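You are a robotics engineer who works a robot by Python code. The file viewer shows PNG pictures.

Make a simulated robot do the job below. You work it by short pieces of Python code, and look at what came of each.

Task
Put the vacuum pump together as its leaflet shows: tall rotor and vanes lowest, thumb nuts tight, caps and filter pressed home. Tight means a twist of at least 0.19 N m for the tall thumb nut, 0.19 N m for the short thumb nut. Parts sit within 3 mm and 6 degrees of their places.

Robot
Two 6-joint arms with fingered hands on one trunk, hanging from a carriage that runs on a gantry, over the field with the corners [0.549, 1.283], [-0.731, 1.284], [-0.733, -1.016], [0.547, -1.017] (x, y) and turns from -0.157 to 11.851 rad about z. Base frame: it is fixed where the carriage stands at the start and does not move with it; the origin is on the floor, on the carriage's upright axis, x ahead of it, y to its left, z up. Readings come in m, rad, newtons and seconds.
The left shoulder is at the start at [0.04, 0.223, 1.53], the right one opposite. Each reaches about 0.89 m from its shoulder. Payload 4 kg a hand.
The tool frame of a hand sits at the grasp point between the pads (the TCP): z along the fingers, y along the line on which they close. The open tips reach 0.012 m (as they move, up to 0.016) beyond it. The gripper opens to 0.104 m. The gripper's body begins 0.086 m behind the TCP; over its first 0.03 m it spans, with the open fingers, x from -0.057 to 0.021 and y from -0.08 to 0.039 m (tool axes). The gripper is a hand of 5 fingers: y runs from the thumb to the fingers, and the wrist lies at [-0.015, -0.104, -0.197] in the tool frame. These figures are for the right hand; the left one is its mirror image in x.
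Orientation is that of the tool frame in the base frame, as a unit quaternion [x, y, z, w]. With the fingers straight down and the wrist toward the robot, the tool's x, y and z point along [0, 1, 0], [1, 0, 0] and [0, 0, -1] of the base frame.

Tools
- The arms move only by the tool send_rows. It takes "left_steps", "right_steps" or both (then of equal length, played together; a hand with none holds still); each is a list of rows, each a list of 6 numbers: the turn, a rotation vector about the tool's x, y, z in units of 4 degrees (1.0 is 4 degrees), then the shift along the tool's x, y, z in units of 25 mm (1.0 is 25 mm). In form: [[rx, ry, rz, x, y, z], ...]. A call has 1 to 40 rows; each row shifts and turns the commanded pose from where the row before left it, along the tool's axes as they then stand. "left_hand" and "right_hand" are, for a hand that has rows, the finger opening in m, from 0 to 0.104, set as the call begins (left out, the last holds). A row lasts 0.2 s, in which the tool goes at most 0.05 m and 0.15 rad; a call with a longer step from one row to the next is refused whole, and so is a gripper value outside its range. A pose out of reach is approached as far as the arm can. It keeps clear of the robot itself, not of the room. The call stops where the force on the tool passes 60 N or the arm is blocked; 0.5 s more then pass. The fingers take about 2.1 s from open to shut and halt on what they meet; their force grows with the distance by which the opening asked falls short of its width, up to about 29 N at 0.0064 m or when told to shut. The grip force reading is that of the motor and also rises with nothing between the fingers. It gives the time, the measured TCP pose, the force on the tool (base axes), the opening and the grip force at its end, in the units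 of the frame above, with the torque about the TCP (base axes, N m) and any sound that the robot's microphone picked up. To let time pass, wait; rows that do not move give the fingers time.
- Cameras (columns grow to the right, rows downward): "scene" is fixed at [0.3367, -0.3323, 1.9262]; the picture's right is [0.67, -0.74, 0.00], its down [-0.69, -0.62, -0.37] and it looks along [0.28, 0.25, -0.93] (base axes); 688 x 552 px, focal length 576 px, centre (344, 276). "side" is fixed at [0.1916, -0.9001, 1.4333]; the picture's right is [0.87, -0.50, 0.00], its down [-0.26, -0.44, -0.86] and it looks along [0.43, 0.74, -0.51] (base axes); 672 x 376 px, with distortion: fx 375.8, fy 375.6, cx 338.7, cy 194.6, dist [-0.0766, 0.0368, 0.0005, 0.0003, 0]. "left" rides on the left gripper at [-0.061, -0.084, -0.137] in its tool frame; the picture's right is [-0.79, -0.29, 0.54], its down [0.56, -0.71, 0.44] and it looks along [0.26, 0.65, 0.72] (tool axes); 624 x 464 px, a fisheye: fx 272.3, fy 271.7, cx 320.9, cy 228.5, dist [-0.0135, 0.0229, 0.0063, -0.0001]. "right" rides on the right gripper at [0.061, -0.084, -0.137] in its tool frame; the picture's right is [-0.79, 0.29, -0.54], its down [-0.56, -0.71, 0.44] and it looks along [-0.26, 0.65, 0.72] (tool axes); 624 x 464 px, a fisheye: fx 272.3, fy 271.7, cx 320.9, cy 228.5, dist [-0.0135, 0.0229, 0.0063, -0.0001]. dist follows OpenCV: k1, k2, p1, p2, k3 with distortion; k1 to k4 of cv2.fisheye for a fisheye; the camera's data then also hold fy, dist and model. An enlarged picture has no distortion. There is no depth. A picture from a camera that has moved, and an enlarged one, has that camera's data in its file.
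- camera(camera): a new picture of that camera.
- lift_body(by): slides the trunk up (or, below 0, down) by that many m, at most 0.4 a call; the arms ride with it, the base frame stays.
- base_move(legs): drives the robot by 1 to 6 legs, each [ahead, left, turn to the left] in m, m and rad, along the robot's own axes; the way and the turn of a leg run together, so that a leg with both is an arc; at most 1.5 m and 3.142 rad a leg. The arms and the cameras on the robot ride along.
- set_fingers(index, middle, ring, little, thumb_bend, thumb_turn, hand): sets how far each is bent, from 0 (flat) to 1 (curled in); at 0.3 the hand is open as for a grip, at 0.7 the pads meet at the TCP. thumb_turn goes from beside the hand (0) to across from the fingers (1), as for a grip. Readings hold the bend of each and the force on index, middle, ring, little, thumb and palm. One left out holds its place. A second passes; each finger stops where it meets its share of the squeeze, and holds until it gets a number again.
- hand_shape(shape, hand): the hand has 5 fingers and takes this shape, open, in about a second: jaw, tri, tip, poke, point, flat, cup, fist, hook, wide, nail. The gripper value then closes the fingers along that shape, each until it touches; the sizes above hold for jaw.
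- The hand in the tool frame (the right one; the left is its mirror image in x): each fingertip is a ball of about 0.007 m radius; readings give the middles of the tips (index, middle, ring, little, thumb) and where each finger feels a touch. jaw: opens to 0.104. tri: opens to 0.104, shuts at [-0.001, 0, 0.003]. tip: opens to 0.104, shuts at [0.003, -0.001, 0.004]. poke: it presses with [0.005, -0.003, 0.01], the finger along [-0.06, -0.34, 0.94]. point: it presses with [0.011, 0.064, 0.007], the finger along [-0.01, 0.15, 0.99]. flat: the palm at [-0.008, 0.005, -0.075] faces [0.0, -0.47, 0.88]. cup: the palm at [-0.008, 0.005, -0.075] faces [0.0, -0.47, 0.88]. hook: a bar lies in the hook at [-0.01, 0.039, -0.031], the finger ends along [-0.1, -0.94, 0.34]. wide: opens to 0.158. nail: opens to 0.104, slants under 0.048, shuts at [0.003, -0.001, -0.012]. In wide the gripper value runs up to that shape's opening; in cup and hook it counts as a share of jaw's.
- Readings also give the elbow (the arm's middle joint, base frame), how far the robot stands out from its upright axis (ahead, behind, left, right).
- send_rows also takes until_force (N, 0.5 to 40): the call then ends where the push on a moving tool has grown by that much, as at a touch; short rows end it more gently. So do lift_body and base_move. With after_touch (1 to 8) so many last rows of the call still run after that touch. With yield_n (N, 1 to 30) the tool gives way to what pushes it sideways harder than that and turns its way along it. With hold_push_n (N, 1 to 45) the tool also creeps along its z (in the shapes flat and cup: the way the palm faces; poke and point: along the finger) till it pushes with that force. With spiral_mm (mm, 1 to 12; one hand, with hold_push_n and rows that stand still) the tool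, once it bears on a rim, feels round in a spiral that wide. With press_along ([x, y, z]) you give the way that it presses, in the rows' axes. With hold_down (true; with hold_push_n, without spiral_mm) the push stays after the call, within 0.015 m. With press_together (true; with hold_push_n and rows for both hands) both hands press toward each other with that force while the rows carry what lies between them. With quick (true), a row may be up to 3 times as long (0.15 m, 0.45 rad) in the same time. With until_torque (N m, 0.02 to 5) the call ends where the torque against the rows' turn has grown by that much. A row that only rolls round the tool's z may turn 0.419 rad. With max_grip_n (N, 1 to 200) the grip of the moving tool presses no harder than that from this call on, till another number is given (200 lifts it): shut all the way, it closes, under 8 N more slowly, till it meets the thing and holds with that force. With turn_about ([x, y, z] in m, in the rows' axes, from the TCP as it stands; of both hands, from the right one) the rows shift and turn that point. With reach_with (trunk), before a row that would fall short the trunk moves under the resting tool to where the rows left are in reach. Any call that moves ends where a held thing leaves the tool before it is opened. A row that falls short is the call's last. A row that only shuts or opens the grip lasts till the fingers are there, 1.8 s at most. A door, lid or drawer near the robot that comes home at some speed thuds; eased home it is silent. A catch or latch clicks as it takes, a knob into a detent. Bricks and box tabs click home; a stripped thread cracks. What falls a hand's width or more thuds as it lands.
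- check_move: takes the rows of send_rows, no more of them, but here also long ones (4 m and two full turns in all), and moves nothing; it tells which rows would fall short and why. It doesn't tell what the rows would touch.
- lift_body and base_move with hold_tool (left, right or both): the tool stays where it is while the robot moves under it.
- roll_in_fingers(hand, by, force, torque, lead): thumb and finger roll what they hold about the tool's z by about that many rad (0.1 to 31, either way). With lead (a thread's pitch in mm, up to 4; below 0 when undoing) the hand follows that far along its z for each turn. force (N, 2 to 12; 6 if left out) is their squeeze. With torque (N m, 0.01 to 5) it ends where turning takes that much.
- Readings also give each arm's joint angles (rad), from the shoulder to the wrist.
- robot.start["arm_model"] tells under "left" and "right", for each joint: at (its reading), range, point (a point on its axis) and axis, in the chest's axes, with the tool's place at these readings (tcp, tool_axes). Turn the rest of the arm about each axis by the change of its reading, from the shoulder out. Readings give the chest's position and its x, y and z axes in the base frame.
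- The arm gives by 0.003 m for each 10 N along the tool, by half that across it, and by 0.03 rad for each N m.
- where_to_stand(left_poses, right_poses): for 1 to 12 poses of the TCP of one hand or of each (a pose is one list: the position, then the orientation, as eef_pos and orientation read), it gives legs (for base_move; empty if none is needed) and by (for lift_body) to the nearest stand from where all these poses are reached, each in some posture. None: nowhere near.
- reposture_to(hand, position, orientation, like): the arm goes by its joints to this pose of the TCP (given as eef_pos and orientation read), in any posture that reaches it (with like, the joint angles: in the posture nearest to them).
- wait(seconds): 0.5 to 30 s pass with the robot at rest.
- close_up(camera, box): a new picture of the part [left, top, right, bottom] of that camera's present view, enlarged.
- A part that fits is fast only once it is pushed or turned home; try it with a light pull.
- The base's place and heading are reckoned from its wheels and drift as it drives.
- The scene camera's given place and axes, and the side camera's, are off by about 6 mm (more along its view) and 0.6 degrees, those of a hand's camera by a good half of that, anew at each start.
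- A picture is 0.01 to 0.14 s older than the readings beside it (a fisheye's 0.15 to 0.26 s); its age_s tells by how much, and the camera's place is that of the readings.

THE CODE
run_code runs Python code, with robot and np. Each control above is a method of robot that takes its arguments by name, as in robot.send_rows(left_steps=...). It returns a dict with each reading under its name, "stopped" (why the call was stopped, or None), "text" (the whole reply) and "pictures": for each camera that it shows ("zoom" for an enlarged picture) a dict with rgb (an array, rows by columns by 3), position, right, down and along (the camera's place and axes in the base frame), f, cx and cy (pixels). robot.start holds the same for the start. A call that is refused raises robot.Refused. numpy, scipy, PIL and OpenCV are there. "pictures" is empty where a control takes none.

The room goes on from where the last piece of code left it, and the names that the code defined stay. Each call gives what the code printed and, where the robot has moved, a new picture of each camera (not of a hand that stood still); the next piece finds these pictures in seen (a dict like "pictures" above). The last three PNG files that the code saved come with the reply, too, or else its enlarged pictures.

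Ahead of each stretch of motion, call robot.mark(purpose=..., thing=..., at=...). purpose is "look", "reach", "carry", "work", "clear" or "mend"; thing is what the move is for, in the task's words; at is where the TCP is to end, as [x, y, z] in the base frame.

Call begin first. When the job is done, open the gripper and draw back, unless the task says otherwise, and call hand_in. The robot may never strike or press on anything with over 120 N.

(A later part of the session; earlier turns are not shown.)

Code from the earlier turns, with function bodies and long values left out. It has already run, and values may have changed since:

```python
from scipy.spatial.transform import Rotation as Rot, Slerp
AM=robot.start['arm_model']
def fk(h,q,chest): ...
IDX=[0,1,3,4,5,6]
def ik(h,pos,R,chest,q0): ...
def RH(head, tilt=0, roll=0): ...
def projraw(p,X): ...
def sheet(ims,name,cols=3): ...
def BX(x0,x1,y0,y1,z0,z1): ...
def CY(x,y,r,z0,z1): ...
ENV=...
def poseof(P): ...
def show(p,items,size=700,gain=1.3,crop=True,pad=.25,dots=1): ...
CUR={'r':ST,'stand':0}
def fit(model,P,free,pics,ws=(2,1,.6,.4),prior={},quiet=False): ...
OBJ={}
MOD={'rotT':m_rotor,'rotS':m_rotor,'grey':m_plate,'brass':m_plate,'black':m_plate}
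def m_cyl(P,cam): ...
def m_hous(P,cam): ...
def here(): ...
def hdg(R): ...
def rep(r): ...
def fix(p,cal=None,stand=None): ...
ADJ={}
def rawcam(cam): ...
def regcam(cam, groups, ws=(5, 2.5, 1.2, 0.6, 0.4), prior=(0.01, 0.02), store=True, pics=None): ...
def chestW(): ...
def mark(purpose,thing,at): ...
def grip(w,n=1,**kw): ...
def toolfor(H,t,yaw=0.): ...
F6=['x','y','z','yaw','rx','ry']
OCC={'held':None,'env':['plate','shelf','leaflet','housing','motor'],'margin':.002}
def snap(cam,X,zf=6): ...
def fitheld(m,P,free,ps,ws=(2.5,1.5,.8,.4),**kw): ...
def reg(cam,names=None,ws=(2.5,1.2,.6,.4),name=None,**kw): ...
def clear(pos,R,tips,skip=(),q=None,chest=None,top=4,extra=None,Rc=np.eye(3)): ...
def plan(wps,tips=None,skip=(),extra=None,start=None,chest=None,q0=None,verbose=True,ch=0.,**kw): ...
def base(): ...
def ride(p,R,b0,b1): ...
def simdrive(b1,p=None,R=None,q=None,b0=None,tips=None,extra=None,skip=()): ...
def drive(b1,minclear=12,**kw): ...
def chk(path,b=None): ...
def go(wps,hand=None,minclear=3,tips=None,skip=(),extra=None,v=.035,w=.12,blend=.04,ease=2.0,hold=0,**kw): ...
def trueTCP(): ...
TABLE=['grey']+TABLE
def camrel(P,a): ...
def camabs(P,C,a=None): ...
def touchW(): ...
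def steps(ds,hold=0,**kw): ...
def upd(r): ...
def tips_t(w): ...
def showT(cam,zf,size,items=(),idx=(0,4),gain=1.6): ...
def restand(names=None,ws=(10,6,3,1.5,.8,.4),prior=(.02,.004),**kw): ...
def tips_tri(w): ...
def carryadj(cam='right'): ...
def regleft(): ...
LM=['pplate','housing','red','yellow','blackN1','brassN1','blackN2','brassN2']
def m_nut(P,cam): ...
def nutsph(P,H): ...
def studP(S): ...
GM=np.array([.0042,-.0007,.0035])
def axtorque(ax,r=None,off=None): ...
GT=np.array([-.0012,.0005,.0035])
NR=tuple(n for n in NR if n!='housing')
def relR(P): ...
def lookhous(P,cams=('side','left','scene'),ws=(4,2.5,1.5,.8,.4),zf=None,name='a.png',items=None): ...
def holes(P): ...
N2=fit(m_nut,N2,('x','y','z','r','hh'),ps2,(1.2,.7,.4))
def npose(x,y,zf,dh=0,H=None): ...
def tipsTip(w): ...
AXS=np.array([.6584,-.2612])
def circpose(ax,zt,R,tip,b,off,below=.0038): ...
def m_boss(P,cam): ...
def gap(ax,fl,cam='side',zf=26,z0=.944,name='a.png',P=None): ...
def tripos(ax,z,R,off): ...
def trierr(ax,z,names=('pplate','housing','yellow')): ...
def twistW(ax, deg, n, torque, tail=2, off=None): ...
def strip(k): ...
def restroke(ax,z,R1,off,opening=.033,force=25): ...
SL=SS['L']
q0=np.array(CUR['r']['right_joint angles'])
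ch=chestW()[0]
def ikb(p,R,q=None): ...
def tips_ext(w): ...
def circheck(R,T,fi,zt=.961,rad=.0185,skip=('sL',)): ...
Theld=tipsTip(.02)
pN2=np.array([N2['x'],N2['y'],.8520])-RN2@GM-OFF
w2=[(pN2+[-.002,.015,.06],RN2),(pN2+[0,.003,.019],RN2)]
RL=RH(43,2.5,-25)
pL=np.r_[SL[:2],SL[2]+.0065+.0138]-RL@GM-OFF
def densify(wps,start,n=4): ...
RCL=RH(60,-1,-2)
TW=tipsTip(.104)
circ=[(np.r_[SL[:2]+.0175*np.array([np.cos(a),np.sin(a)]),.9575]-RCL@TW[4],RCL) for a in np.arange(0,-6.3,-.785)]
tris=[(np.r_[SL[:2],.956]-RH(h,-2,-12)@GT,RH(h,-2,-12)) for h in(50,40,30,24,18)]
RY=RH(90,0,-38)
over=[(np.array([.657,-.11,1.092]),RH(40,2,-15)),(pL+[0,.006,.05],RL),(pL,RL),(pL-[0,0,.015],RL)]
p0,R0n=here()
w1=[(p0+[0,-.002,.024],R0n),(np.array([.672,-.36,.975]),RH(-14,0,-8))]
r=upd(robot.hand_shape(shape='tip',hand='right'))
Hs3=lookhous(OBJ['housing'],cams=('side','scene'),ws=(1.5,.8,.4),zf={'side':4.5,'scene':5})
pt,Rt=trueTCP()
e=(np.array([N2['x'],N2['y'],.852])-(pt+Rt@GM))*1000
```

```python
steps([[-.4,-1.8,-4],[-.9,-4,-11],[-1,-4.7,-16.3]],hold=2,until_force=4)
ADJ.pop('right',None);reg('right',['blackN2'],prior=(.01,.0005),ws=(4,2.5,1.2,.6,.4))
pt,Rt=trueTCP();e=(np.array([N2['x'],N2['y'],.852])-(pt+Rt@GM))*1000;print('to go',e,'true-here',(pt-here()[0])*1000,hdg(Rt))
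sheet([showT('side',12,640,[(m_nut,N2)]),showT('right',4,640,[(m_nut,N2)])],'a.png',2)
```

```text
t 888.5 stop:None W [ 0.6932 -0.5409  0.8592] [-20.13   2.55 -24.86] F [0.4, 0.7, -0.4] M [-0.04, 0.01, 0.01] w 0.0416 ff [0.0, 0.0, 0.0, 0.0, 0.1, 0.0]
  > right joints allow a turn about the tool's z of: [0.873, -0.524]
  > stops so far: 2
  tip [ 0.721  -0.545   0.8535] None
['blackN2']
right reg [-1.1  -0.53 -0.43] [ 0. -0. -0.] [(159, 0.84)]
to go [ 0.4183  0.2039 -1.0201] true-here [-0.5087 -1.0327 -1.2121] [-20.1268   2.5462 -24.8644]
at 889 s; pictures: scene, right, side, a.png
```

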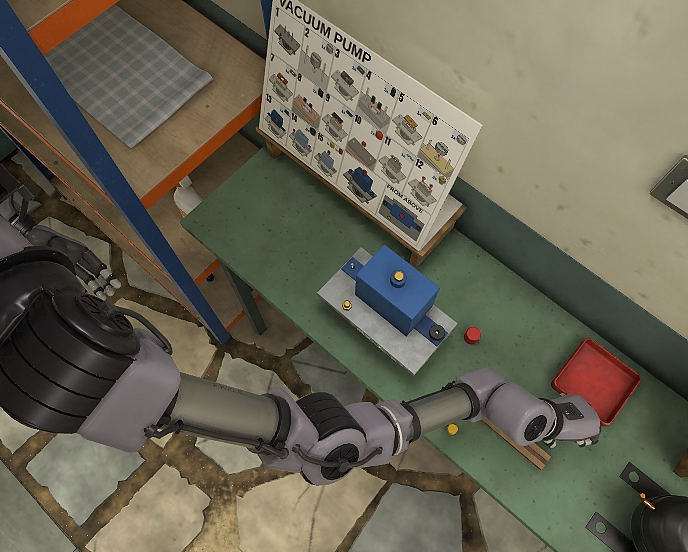

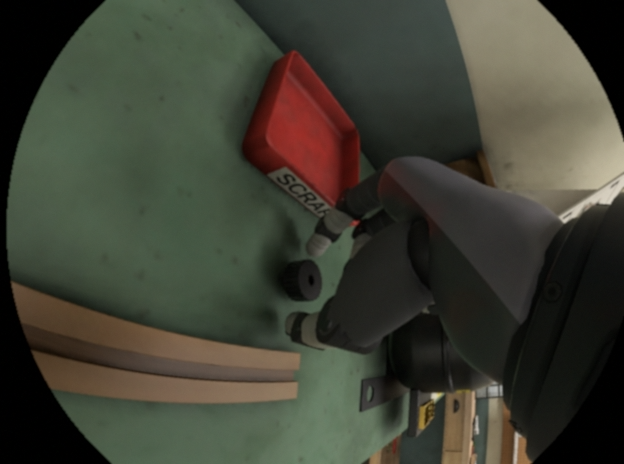

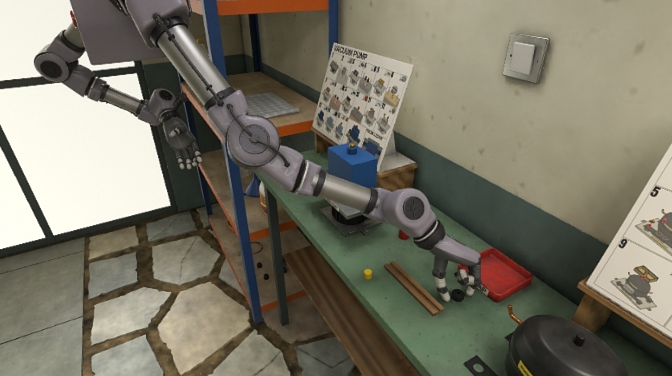

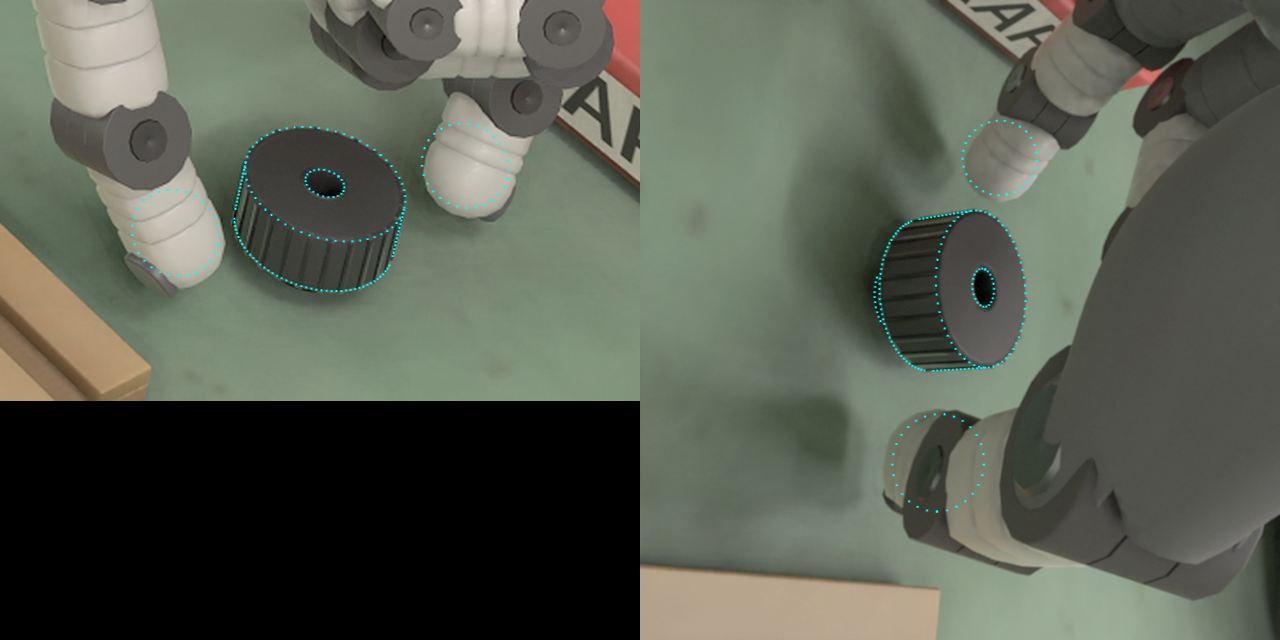

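```python
steps([[.3,.2,-.9]],hold=1,right_hand=0.,max_grip_n=7.5)
for i in range(3):
    ff=CUR['r']['right_finger forces']
    if ff[0]>4 and ff[4]>4: break
    grip(0,2)
print(CUR['r']['right_fingertips'],touchW())
ENV.pop('blackN2');TABLE.remove('blackN2');LM.remove('blackN2');NR=tuple(n for n in NR if n!='blackN2')
mark('carry','short thumb nut',pL)
steps([[0,.5,2],[-.5,2,8]],hold=2)
carryadj();OCC['held']=None
Nn=dict(N2,y=N2['y']+.002,z=N2['z']+.008,rx=0,ry=0,r=.01285,hh=.012)
ps=[snap(k,poseof(Nn)[0]-[0,0,.008],z) for k,z in(('right',5),('side',16))]
Nn=fitheld(m_nut,Nn,('x','y','z','rx','ry'),ps,(2.5,1.5,.8,.4));sheet([show(p,[(m_nut,Nn)],620,pad=.6,dots=.5,gain=1.9) for p in ps],'a.png')
```

```text
t 890.0 stop:None W [ 0.6934 -0.5411  0.8582] [-20.13   2.55 -24.86] F [0.3, -0.1, -0.2] M [-0.01, 0.0, 0.01] w 0.0222 ff [5.4, 0.1, 0.0, 0.0, 5.0, 0.1]
  > right joints allow a turn about the tool's z of: [0.873, -0.524]
  > stops so far: 2
  tip [ 0.7095 -0.5421  0.852 ] [array([ 0.706 , -0.5395,  0.8522]), None, None, None, array([ 0.6818, -0.5354,  0.8566])]
[[0.0071, 0.0152, 0.0043], [-0.0091, -0.0043, -0.051], [-0.0252, -0.0066, -0.059], [-0.0421, -0.0091, -0.0646], [-0.001, -0.0182, 0.0021]] [array([ 0.706 , -0.5395,  0.8522]), None, None, None, array([ 0.6818, -0.5354,  0.8566])]
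t 891.0 stop:None W [ 0.6937 -0.5394  0.8677] [-20.13   2.55 -24.86] F [-0.4, -0.4, -0.3] M [0.0, -0.03, 0.03] w 0.022 ff [5.5, 0.0, 0.0, 0.1, 5.1, 0.0]
  > right joints allow a turn about the tool's z of: [1.047, -0.698]
  > stops so far: 2
  tip [ 0.7098 -0.5404  0.8615] [array([ 0.7059, -0.537 ,  0.8622]), None, None, None, array([ 0.6815, -0.5335,  0.8641])]
{'x': 693.97, 'y': -536.46, 'z': 865.54, 'rx': 1.84, 'ry': 2.49} [('right', 127, 0.64), ('side', 104, 0.52)]
at 891 s; pictures: scene, right, side, a.png
```

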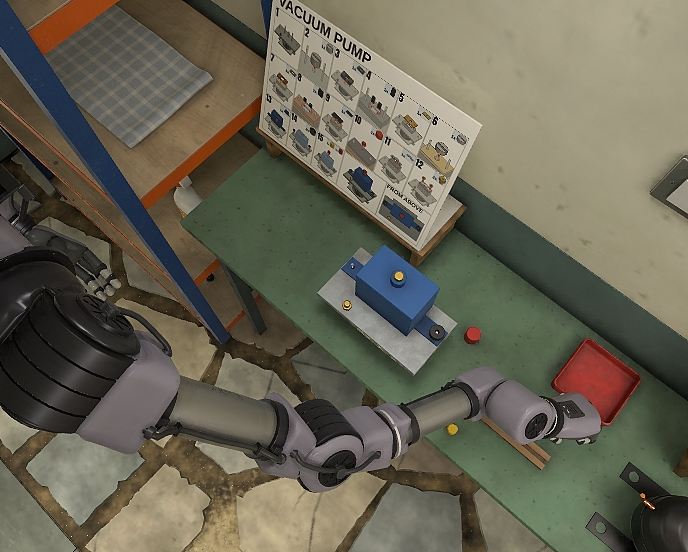

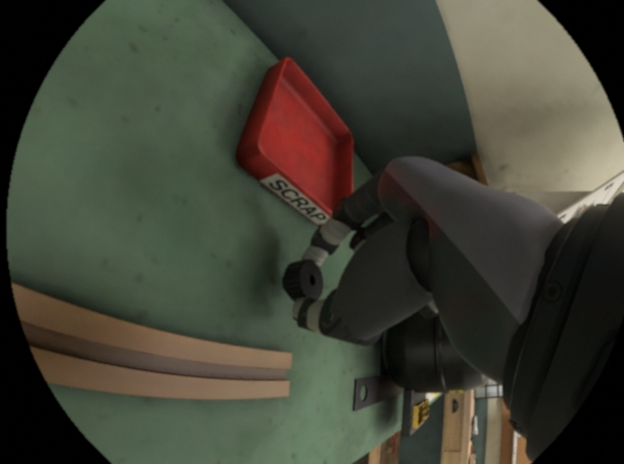

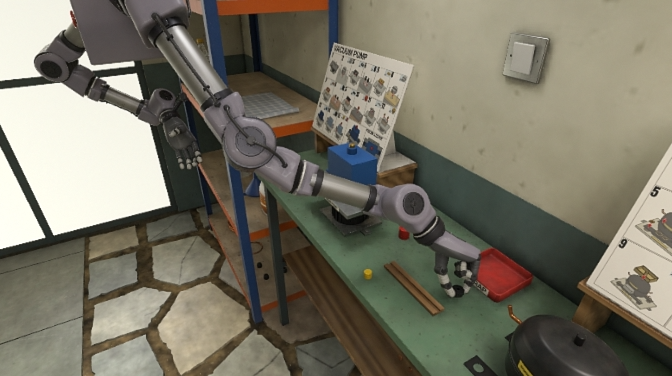

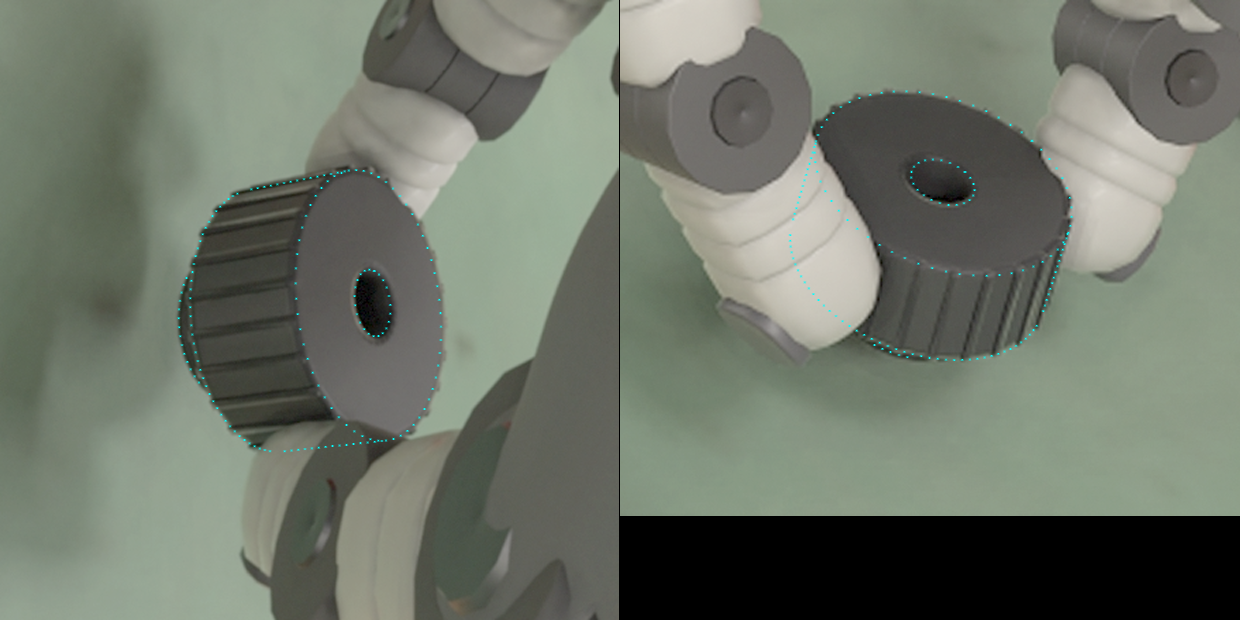

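```python
HN=relR(Nn);exn=nutsph(Nn,HN);Cn=camrel(Nn,ADJ['right'])
IN=np.array([.5963,-.1072,.9556])
Pi=dict(x=IN[0],y=IN[1],z=.9556,yaw=0,r=.0055,h=.009,parts='tv')
regleft()
ps=[snap(k,IN-[0,0,.007],z) for k,z in(('scene',24),('side',24),('left',20))]
Pi=fit(m_cyl,Pi,('x','y','z','r'),ps,(1.2,.8,.5,.3))
Yc=dict(OBJ['yellow']);Rc0=dict(OBJ['red'])
py=[snap(k,poseof(Yc)[0]-[0,0,.007],z) for k,z in(('scene',24),('side',24),('left',24))]
pr=[snap(k,poseof(Rc0)[0]-[0,0,.013],z) for k,z in(('scene',18),('side',18))]
sheet([show(p,[(m_cyl,Pi)],480,pad=.9,dots=.5) for p in ps]+[show(p,[(m_cyl,Yc)],480,dots=.5) for p in py]+[show(p,[(m_cyl,Rc0)],480,dots=.5) for p in pr],'a.png',4)
```

```text
left reg [-0.16 -5.31  1.93] [0.11 0.13 0.05] [(0, 0), (219, 0.77), (153, 1.0), (0, 0)]
{'x': 595.97, 'y': -107.66, 'z': 955.88, 'r': 5.75} [('scene', 56, 0.64), ('side', 0, 0), ('left', 63, 0.56)]
at 891 s; pictures: a.png
```

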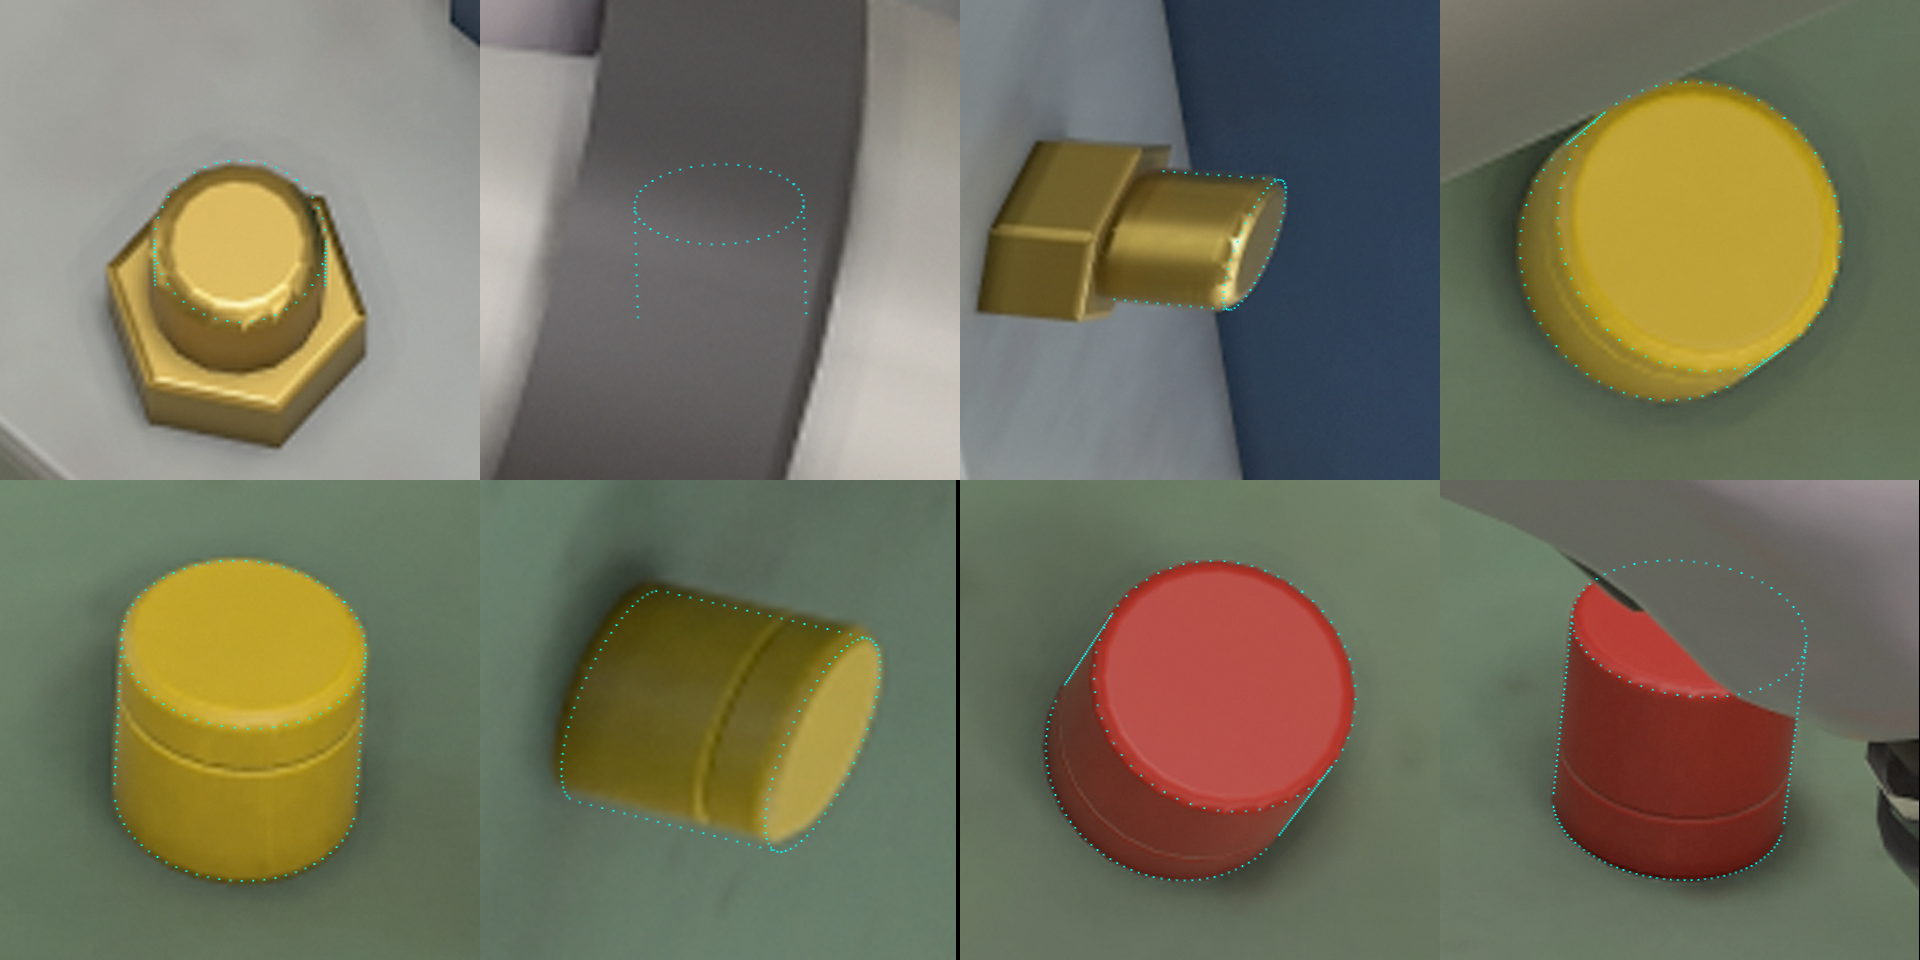

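```python
IN=np.array([.5961,-.1074,.956]);Hx=OBJ['housing']
ENV['housing']=BX(Hx['x']-.0373,Hx['x']+.0373,Hx['y']-.0603,Hx['y']+.0603,.938,1.0360)
ENV['neck']=(lambda f,g:(lambda X:np.minimum(f(X),g(X))))(CY(Hx['x'],Hx['y'],.0127,1.0,1.052),CY(Hx['x'],Hx['y'],.0078,1.0,1.060))
ENV['nutL']=CY(*SL[:2],.013,.943,.961)
TY=tipsTip(.013);TY[1:4]=Theld[1:4];TYo=tipsTip(.028)
res=[]
for head in(45,60,75,90,-45,-60,-75,-90):
  for roll in((-30,-36,-42,-48) if head>0 else (0,6,12,18)):
    for tilt in(0,5,10):
        R=RH(head,tilt,roll);p=np.r_[IN[:2],.9568]-R@GM
        c=clear(p,R,TY,('inlet',),top=1)[0];c2=clear(p,R,TYo,('inlet',),top=1)[0];dz=np.diff((TY@R.T)[[4,0],2])[0]*1000
        if min(c[0],c2[0])>4 and abs(dz)<3.5: print(head,tilt,roll,c,c2,round(dz,1))
ENV.pop('nutL')
```

```text
45 5 -42 (4.4, 'housing', 'l') (4.4, 'housing', 'l') -3.3
45 10 -42 (8.3, 'housing', 'r') (8.0, 'housing', 'l') -0.8
45 10 -48 (11.2, 'housing', 'i') (9.8, 'housing', 'i') -1.2
60 5 -42 (6.8, 'housing', 'l') (6.8, 'housing', 'l') -3.3
60 10 -42 (9.4, 'housing', 'l') (9.4, 'housing', 'l') -0.8
60 10 -48 (11.2, 'plate', 'i') (11.2, 'plate', 't') -1.2
75 5 -42 (10.0, 'housing', 'l') (10.0, 'housing', 'l') -3.3
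75 10 -42 (10.4, 'housing', 'l') (10.4, 'housing', 'l') -0.8
75 10 -48 (11.2, 'plate', 'i') (11.2, 'plate', 't') -1.2
90 5 -36 (5.1, 'housing', 'l') (5.1, 'housing', 'l') -2.8
90 10 -36 (4.5, 'housing', 'l') (4.5, 'housing', 'l') -0.3
90 5 -42 (10.2, 'plate', 'i') (10.4, 'plate', 'i') -3.3
90 10 -42 (11.3, 'plate', 'i') (10.9, 'plate', 't') -0.8
90 10 -48 (11.2, 'plate', 'i') (11.2, 'plate', 't') -1.2
-75 0 6 (6.3, 'housing', 'i') (5.0, 'housing', 'i') -0.7
-75 5 6 (7.2, 'housing', 'i') (5.9, 'housing', 'i') 1.8
-75 0 12 (10.1, 'housing', 'i') (8.6, 'housing', 'i') 0.1
-75 5 12 (9.5, 'plate', 't') (8.8, 'plate', 't') 2.5
-75 0 18 (10.3, 'plate', 't') (10.1, 'housing', 'i') 0.8
-75 5 18 (9.0, 'plate', 't') (8.4, 'plate', 't') 3.3
-90 0 0 (7.5, 'housing', 'i') (7.5, 'housing', 'i') -1.4
-90 5 0 (7.5, 'housing', 'i') (7.5, 'housing', 'i') 1.0
-90 10 0 (7.5, 'housing', 'i') (7.5, 'housing', 'i') 3.5
-90 0 6 (10.7, 'plate', 'i') (10.7, 'plate', 'i') -0.7
-90 5 6 (10.0, 'plate', 't') (9.3, 'plate', 't') 1.8
-90 0 12 (10.8, 'plate', 't') (10.8, 'plate', 't') 0.1
-90 5 12 (9.5, 'plate', 't') (8.8, 'plate', 't') 2.5
-90 0 18 (10.3, 'plate', 't') (10.3, 'plate', 't') 0.8
-90 5 18 (9.0, 'plate', 't') (8.4, 'plate', 't') 3.3
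at 891 s; pictures: none, as the robot has not moved
```

```python
print(np.array(AM['right']['range'])[IDX])
ch=chestW()[0];qref=np.array([-.2,.4,0,2.0,.3,-1.2,.2]) if len(q0)==7 else None
print(IDX,q0)
qs0=np.zeros(7);qs0[IDX]=[-.15,.4,2.05,.3,-1.25,.2];pr0,Rr0,_=fk('right',qs0,ch)
def ikstand(p,R,b,dz=0):
    p,R=ride(p,R,b,base());p=p-[0,0,dz];q=qs0.copy();sl=Slerp([0,1],Rot.from_matrix([Rr0,R]))
    for a in np.linspace(.2,1,5): q,e=ik('right',pr0+(p-pr0)*a,sl(a).as_matrix(),ch,q)
    return q[IDX],e
Y0=np.array([.5681,-.386,.849]);Rd0=np.array([.7331,-.3086,.858]);NK=np.array([Hx['x'],Hx['y'],1.06])
def P_(c,R,G=GM): return (np.array(c)-R@G,R)
jobs={'pinchL':toolfor(HN,np.r_[SL[:2],.9654],65),'circ':circ[2],'tri50':tris[0],'tri18':tris[-1],
 'yA60':P_(np.r_[IN[:2],.957],RH(60,9,-42)),'yA75':P_(np.r_[IN[:2],.957],RH(75,9,-42)),'yApick':P_(Y0,RH(20,9,-42)),'yB':P_(np.r_[IN[:2],.957],RH(-75,1,12)),'yBpick':P_(Y0,RH(-30,1,12)),
 'rpick':P_(Rd0,RH(-15,0,0),GT),'rplace':P_(NK+[0,0,.03],RH(-15,0,0),GT)}
print(hdg(jobs['pinchL'][1]))
for b in([.215,.17,6.],[.20,.18,10.],[.18,.18,12.],[.17,.19,20.],[.15,.2,28.]):
    print('base',b)
    for k,(p,R) in jobs.items():
        q,e=ikstand(p,R,np.array(b));print('   ',k,'e%.3f'%e,np.round(q,2))
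```

```text
[[-1.1519  2.9671]
 [-0.4014  2.5656]
 [ 0.0349  2.5133]
 [-2.8623  2.8623]
 [-2.0071  2.0071]
 [-3.002   3.002 ]]
[0, 1, 3, 4, 5, 6] [-0.227  0.613  0.     1.958  0.386 -1.054  0.438]
[ 44.9346   5.5129 -25.7377]
base [0.215, 0.17, 6.0]
    pinchL e0.000 [-0.29  0.08  2.17  0.22 -1.04 -0.78]
    circ e0.000 [ 0.05  0.21  1.94  0.68 -1.52 -0.79]
    tri50 e0.000 [-0.15  0.21  2.12  0.45 -1.35 -0.71]
    tri18 e0.000 [-0.15 -0.06  2.08 -0.09 -1.29 -0.32]
    yA60 e0.000 [-0.67  0.37  2.23  0.41 -0.47 -1.  ]
    yA75 e0.000 [-0.7   0.67  2.22  0.87 -0.39 -1.28]
    yApick e0.000 [-0.63  0.81  1.29 -1.79 -0.31  2.01]
    yB e0.000 [-0.28 -0.24  2.03 -0.83 -1.38  1.38]
    yBpick e0.000 [-0.64  0.85  1.48  0.19 -0.26  1.24]
    rpick e0.000 [ 0.    0.53  1.36  0.32 -0.78  0.37]
    rplace e0.000 [-0.1   0.52  2.36  0.18 -1.65  0.65]
base [0.2, 0.18, 10.0]
    pinchL e0.000 [-0.34  0.24  2.16  0.23 -0.96 -0.61]
    circ e0.000 [ 0.01  0.37  1.94  0.78 -1.42 -0.71]
    tri50 e0.000 [-0.21  0.38  2.12  0.53 -1.24 -0.57]
    tri18 e0.000 [-0.18  0.09  2.09 -0.02 -1.27 -0.17]
    yA60 e0.000 [-0.73  0.48  2.17  0.21 -0.34 -0.7 ]
    yA75 e0.000 [-0.79  0.78  2.18  0.72 -0.22 -1.05]
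    yApick e0.000 [-0.69  0.85  1.25 -1.76 -0.36  2.09]
    yB e0.000 [-0.29 -0.1   2.04 -0.73 -1.47  1.48]
    yBpick e0.000 [-0.71  0.89  1.38 -0.02 -0.15  1.56]
    rpick e0.000 [-0.05  0.62  1.34  0.37 -0.72  0.44]
    rplace e0.000 [-0.33  0.96  2.37  0.34 -1.42  1.07]
base [0.18, 0.18, 12.0]
    pinchL e0.000 [-0.32  0.3   2.13  0.23 -0.93 -0.54]
    circ e0.000 [ 0.02  0.42  1.9   0.82 -1.39 -0.69]
    tri50 e0.000 [-0.2   0.44  2.08  0.55 -1.21 -0.53]
    tri18 e0.000 [-0.16  0.16  2.06  0.01 -1.27 -0.11]
    yA60 e0.000 [-0.72  0.52  2.13  0.13 -0.32 -0.56]
    yA75 e0.000 [-0.78  0.8   2.14  0.66 -0.19 -0.96]
    yApick e0.000 [-0.68  0.85  1.22 -1.73 -0.36  2.08]
    yB e0.000 [-0.26 -0.04  2.02 -0.69 -1.51  1.52]
    yBpick e0.000 [-0.7   0.9   1.35 -0.02 -0.15  1.59]
    rpick e0.000 [-0.03  0.64  1.29  0.39 -0.71  0.45]
    rplace e0.000 [-0.41  1.14  2.34  0.38 -1.31  1.24]
base [0.17, 0.19, 20.0]
    pinchL e0.000 [-0.54  0.6   2.13  0.11 -0.72 -0.08]
    circ e0.000 [-0.2   0.75  1.96  0.99 -1.08 -0.5 ]
    tri50 e0.000 [-0.47  0.8   2.12  0.59 -0.88 -0.18]
    tri18 e0.000 [-0.35  0.46  2.12  0.09 -1.17  0.24]
    yA60 e0.000 [-0.99  1.05  1.88 -1.5  -0.39  1.6 ]
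    yA75 e0.032 [-0.9   0.87  1.94  0.3   0.15 -0.53]
    yApick e0.000 [-0.84  0.89  1.17 -1.66 -0.5   2.22]
    yB e0.000 [-0.39  0.19  2.1  -0.51 -1.62  1.76]
    yBpick e0.020 [-0.91  1.05  1.18 -1.12 -0.12  3.  ]
    rpick e0.000 [-0.26  0.81  1.3   0.44 -0.56  0.7 ]
    rplace e0.046 [-0.53  1.21  2.33  0.27 -1.46  1.44]
base [0.15, 0.2, 28.0]
    pinchL e0.000 [-0.89  1.05  2.   -0.44 -0.51  0.96]
    circ e0.000 [-0.56  1.18  1.97  1.13 -0.58 -0.27]
    tri50 e0.004 [-0.99  1.37  1.95 -0.13 -0.32  1.05]
    tri18 e0.000 [-0.64  0.86  2.11  0.09 -0.96  0.77]
    yA60 e0.012 [-1.15  1.13  1.83 -1.49 -0.64  1.75]
    yA75 e0.024 [-1.15  1.27  1.68 -1.94 -0.65  2.19]
    yApick e0.000 [-0.96  0.89  1.09 -1.64 -0.59  2.38]
    yB e0.000 [-0.57  0.48  2.15 -0.28 -1.68  2.1 ]
    yBpick e0.036 [-1.05  1.03  1.15 -0.97 -0.2   3.  ]
    rpick e0.000 [-0.48  0.94  1.23  0.45 -0.39  0.96]
    rplace e0.088 [-0.65  1.2   2.29  0.13 -1.59  1.59]
at 891 s; pictures: none, as the robot has not moved
```

```python
B1=np.array([.20,.18,10.]);b0=base()
def npose(x,y,zf,head): 
    p,R=toolfor(HN,[x,y,zf+Nn['h']],0);return toolfor(HN,[x,y,zf+Nn['h']],head-hdg(R)[0])
pa,Ra=npose(.672,-.365,1.005,-3)
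wA=[(here()[0]+[-.003,.025,.06],here()[1]),(pa,Ra)]
pathA=plan(wA,tips=Theld,extra=exn,skip=('table',),blend=.04);qA=plan.q;print(chk(pathA))
leg,pb,Rb=simdrive(B1,pa,Ra,qA,tips=Theld,extra=exn);print(pb,hdg(Rb))
wB=[npose(.675,-.215,1.068,18),npose(.662,-.12,1.072,40),npose(SL[0],SL[1]+.008,1.02,45),npose(SL[0],SL[1]+.001,SL[2]+.007,45)]
chB=np.r_[B1[:2],ch[2]]
pathB=plan(wB,tips=Theld,extra=exn,start=(pb,Rb),q0=qA,chest=chB,ch=B1[2],blend=.03)
print(chk(pathA+[ride(p,R,B1,b0) for p,R in pathB]))
for k in('yB',):
    p,R=jobs[k];print(k,chk(densify([(pa,Ra),ride(p+[-.05,-.1,.03],RH(-40,0,6),B1,b0),ride(p+[0,0,.03],R,B1,b0),ride(p,R,B1,b0)],here(),4)))
ql=fix(rawcam('left'));X=np.array([SL,IN,NK]);Xb=np.array([ride(x,np.eye(3),B1,b0)[0] for x in X]);print(projraw(ql,X),projraw(ql,Xb))
```

```text
9 rows ikerr 0.0000 margins [0.91 0.99 0.57 2.79 0.97 2.64] |j6|>0.53 qend [-0.24  0.76  1.94  0.07 -1.04  0.35] 
   [(27.6, 'tray', 'i', 0.0), (27.8, 'rail', 't', 0.0), (65.2, 'housing', 'cam', 0.7), (82.4, 'nutR', 'arm', 0.0), (86.1, 'plate', 'arm', 0.0), (88.0, 'flange', 'arm', 0.0)]
every row is in reach
drive [-0.025  0.022  0.171] [(22.6, 'housing', 't', 1.0), (46.6, 'neck', 'cam', 1.0), (62.6, 'nutR', 'held', 0.71), (67.6, 'plate', 'held', 0.75), (72.6, 'flange', 'held', 0.67)]
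[ 0.7288 -0.2644  1.025 ] [  6.8118   5.5129 -25.7377]
12 rows ikerr 0.0467 margins [0.   0.43 0.16 2.18 0.97 1.04] |j6|>0.61 qend [-1.15  2.1   2.06 -0.68 -0.61  1.96] 
   [(7.0, 'sL', 'held', 0.98), (7.2, 'housing', 'held', 0.17), (9.9, 'neck', 'held', 0.4), (20.1, 'flange', 'held', 0.98), (24.3, 'plate', 'held', 0.98), (43.9, 'inlet', 't', 0.98)]
right hand would fall short: row 13 (row 13: the arm can't take that pose from this posture; short by 0.03 m and 0.087 rad; another posture of the arm reaches the last pose; with reach_with the robot looks for a place from which the rows are in reach)
yB every row is in reach
[[523.2283 120.7704]
 [518.2812 161.0826]
 [575.4884 160.4738]] [[525.7435 155.8972]
 [518.3646 191.2821]
 [568.1529 195.5496]]
at 891 s; pictures: scene, side
```

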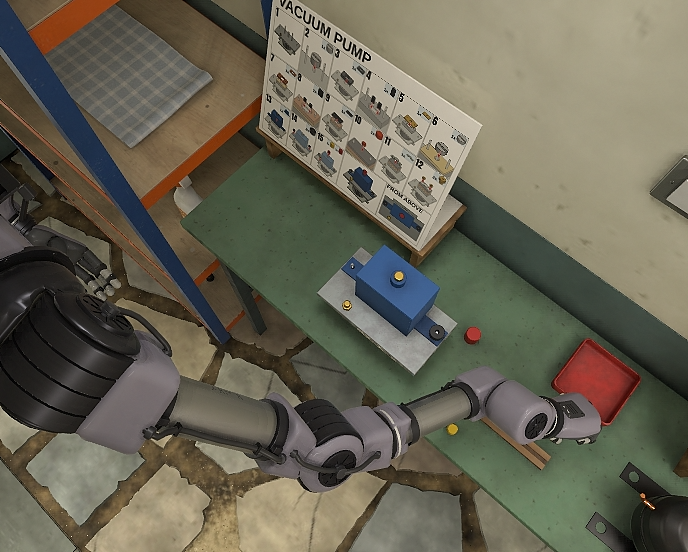

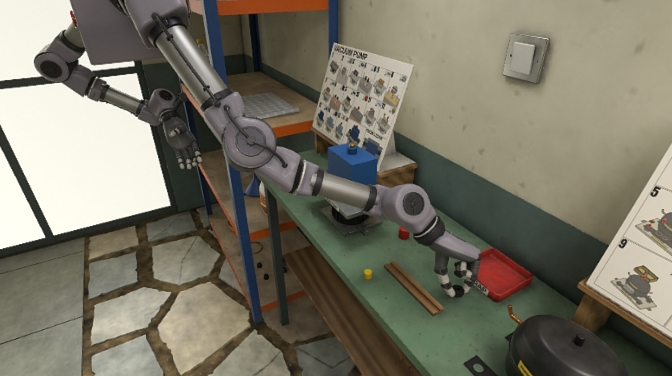

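```python
post=npose(.672,-.055,1.074,36)
pa,Ra=ride(*post,B1,b0);print(pa,hdg(Ra))
wA=[(here()[0]+[-.003,.025,.06],here()[1]),npose(.668,-.33,1.035,-4),npose(.657,-.23,1.074,14),(pa,Ra)]
pathA=plan(wA,tips=Theld,extra=exn,skip=('table',),blend=.04);qA=plan.q;print(chk(pathA))
leg,pb,Rb=simdrive(B1,pa,Ra,qA,tips=Theld,extra=exn);print(pb,hdg(Rb))
wB=[npose(SL[0]+.002,SL[1]+.009,1.02,44),npose(SL[0],SL[1]+.001,SL[2]+.007,45)]
pathB=plan(wB,tips=Theld,extra=exn,start=(pb,Rb),q0=qA,chest=chB,ch=B1[2],blend=.03)
print(chk(pathA+[ride(p,R,B1,b0) for p,R in pathB]))
```

```text
[ 0.654  -0.1541  1.094 ] [ 26.1882   5.5129 -25.7377]
16 rows ikerr 0.0000 margins [0.94 0.54 0.1  2.77 0.56 2.52] |j6|>0.53 qend [-0.11  0.14  2.42  0.06 -1.45 -0.49] 
   [(14.0, 'neck', 'held', 0.93), (27.6, 'tray', 'i', 0.0), (27.8, 'rail', 't', 0.0), (33.0, 'housing', 'held', 0.79), (82.4, 'nutR', 'arm', 0.0), (86.1, 'plate', 'arm', 0.0)]
every row is in reach
drive [-0.025  0.022  0.171] [(14.0, 'neck', 'held', 0.0), (38.0, 'housing', 'held', 0.0), (80.4, 'rack1_L', 'left', 0.0), (80.8, 'post_L', 'left', 0.0), (112.5, 'leaflet', 'i', 1.0)]
[ 0.6741 -0.0569  1.094 ] [ 36.       5.5129 -25.7377]
6 rows ikerr 0.0000 margins [0.82 0.56 0.1  2.63 0.59 2.42] |j6|>1.00 qend [-0.34  0.26  2.21  0.23 -1.   -0.58] 
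   [(7.0, 'sL', 'held', 0.94), (9.1, 'housing', 'l', 0.94), (20.1, 'flange', 'held', 0.94), (24.3, 'plate', 'held', 0.94), (43.9, 'inlet', 't', 0.94), (53.9, 'motor', 't', 0.94)]
every row is in reach
at 891 s; pictures: scene, side
```

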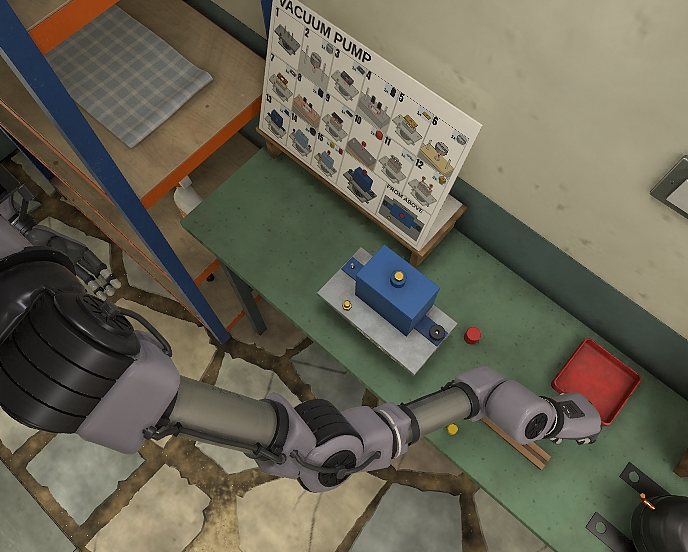

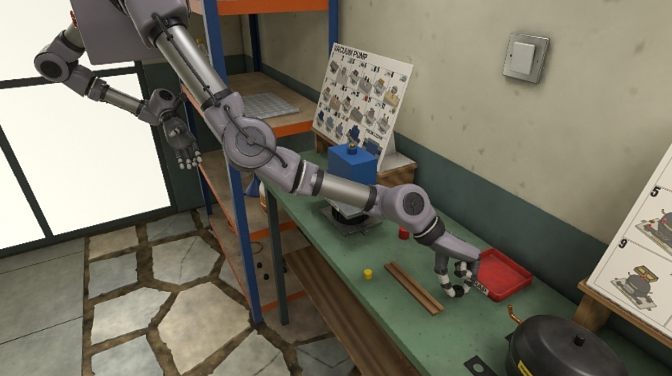

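```python
mark('carry','short thumb nut',wB[-1][0]-[0,0,.015])
go(wA,tips=Theld,extra=exn,skip=('table',),blend=.04)
assert min(CUR['r']['right_finger forces'][0],CUR['r']['right_finger forces'][4])>3
drive(B1,minclear=10,tips=Theld,extra=exn)
p,R=here();X=exn.copy();X[:,:3]=X[:,:3]@R.T+p;X[:,3]+=.002;OCC['held']=X
restand(['pplate','housing','yellow','red'],name='b.png');print(base(),here()[0],hdg(here()[1]))
```

```text
16 rows ikerr 0.0000 margins [0.94 0.54 0.1  2.77 0.56 2.52] |j6|>0.53 qend [-0.11  0.14  2.42  0.06 -1.45 -0.49] 
   [(14.0, 'neck', 'held', 0.93), (27.6, 'tray', 'i', 0.0), (27.8, 'rail', 't', 0.0), (33.0, 'housing', 'held', 0.79), (82.4, 'nutR', 'arm', 0.0), (86.1, 'plate', 'arm', 0.0)]
t 894.7 stop:None W [ 0.6543 -0.153   1.094 ] [ 26.26   5.4  -25.86] F [0.2, 0.4, 0.6] M [0.03, -0.03, 0.0] w 0.021 ff [6.0, 0.0, 0.0, 0.1, 5.8, 0.0]
  > right joints allow a turn about the tool's z of: [0.524, -1.047]
  > stops so far: 2
  miss mm [ 0.32  1.13 -0.04] deg [-0.16  0.05  0.06]
drive [-0.025  0.022  0.171] [(14.1, 'neck', 'held', 0.0), (37.9, 'housing', 'held', 0.0), (80.4, 'rack1_L', 'left', 0.0), (80.8, 'post_L', 'left', 0.0), (112.4, 'leaflet', 'i', 1.0)]
t 896.0 stop:None W [ 0.6721 -0.0572  1.094 ] [ 35.79   5.35 -25.77] F [-0.5, 1.4, 0.0] M [-0.01, -0.01, -0.02] w 0.0208 ff [5.8, 0.0, 0.0, 0.1, 5.5, 0.0]
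  > stops so far: 2
  base [0.1994 0.1783 9.8271]
['pplate', 'housing']
right reg [-0.82 -1.44  0.52] [-0.04  0.02  0.02] [(206, 0.42), (460, 0.88)]
stand [ 1.0531 -0.9283  0.0295] dz 0.18118863291283205
[0.1988 0.1766 9.846 ] [ 0.6715 -0.0587  1.094 ] [ 35.8085   5.351  -25.769 ]
at 896 s; pictures: scene, right, left, side, b.png
```

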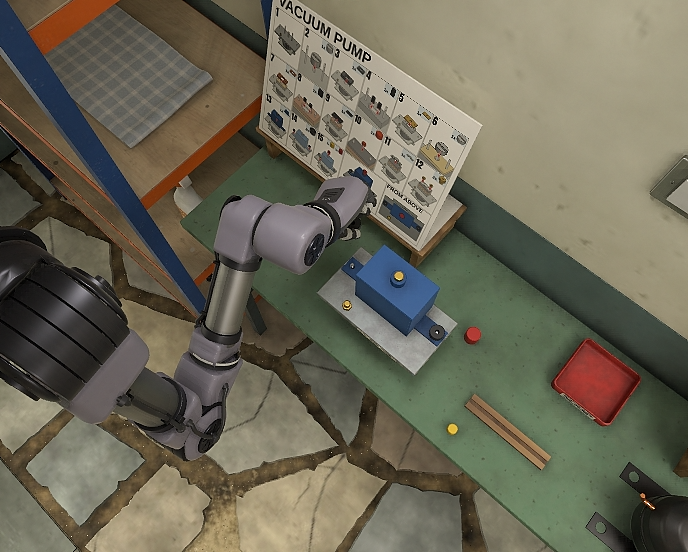

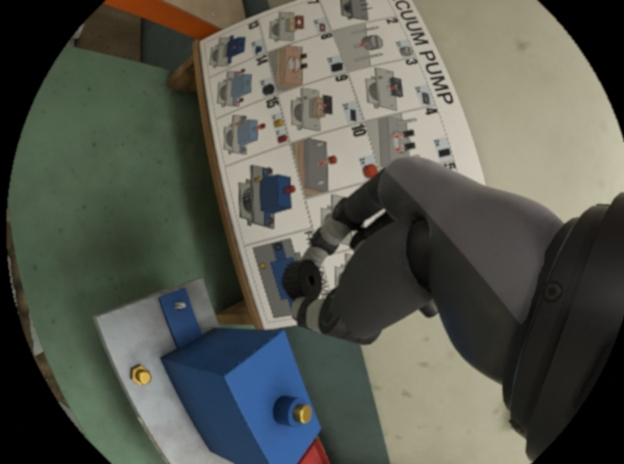

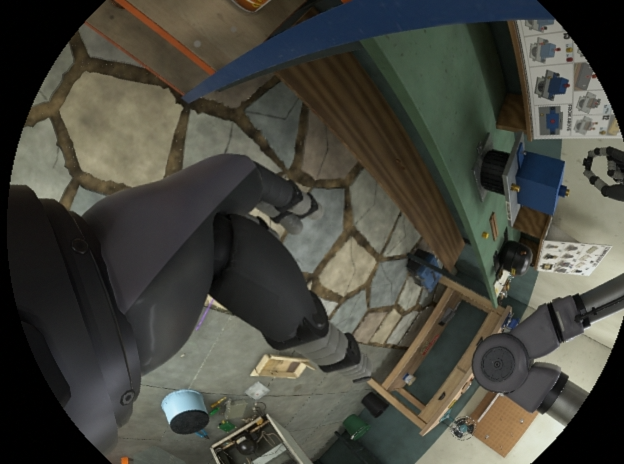

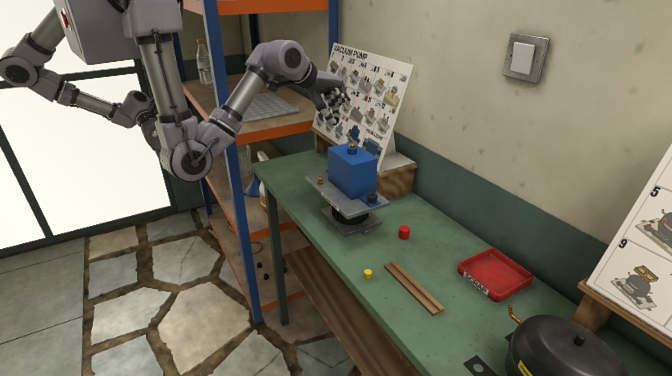

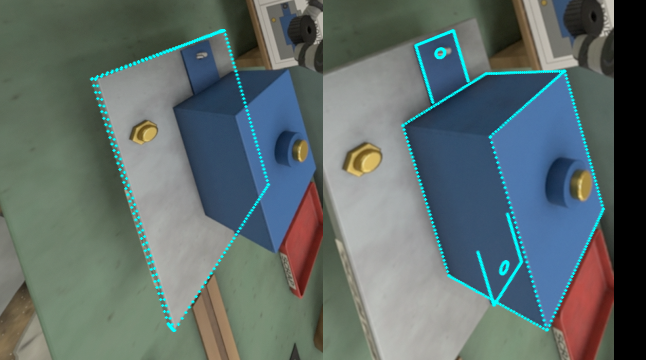

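```python
def regleft():
    ADJ.pop('left',None);return regcam('left',[(m_hous,OBJ['housing'],5),(MOD['pplate'],OBJ['pplate'],5),(MOD['foot'],OBJ['foot'],6)],ws=(8,4,2,1,.5),prior=(.01,.003))
regleft();carryadj() if False else None
ADJ.pop('right',None);reg('right',['pplate','housing'],prior=(.006,.004))
Nc=camabs(Nn,Cn)
ps=[snap(k,poseof(Nc)[0]-[0,0,.008],z) for k,z in(('right',5),('side',16),('scene',16))]
Nn=fitheld(m_nut,Nc,('x','y','z','rx','ry'),ps,(2,1.2,.7,.4));print({k:round(Nc[k],4) for k in F6});sheet([show(p,[(m_nut,Nn)],620,pad=.6,dots=.5,gain=1.9) for p in ps],'b.png')
HN=relR(Nn);exn=nutsph(Nn,HN);Cn=camrel(Nn,ADJ['right'])
wB=[npose(SL[0]+.002,SL[1]+.009,1.02,44),npose(SL[0],SL[1]+.001,SL[2]+.007,45)];print(hdg(wB[-1][1]))
path=plan(wB,tips=Theld,extra=exn,blend=.03,v=.03);print(chk(path))
```

```text
left reg [-0.59 -1.36  1.88] [0.02 0.08 0.01] [(448, 0.92), (219, 0.72), (151, 0.98)]
['pplate', 'housing']
right reg [-0.22  0.2   0.62] [-0.03  0.01 -0.01] [(211, 0.45), (461, 0.88)]
{'x': 669.22, 'y': -55.93, 'z': 1093.85, 'rx': -1.35, 'ry': 0.13} [('right', 120, 0.67), ('side', 83, 0.69), ('scene', 44, 0.7)]
{'x': 0.6687, 'y': -0.0557, 'z': 1.0933, 'yaw': 0.975, 'rx': -0.0026, 'ry': 0.0021}
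[ 45.       6.2408 -24.7432]
6 rows ikerr 0.0000 margins [0.82 0.54 0.1  2.61 0.58 2.42] |j6|>0.99 qend [-0.33  0.26  2.2   0.25 -0.99 -0.58] 
   [(6.6, 'housing', 'l', 0.94), (7.0, 'sL', 'held', 0.94), (20.1, 'flange', 'held', 0.94), (24.3, 'plate', 'held', 0.94), (42.0, 'inlet', 't', 0.94), (51.6, 'motor', 't', 0.94)]
every row is in reach
at 896 s; pictures: scene, side, b.png
```

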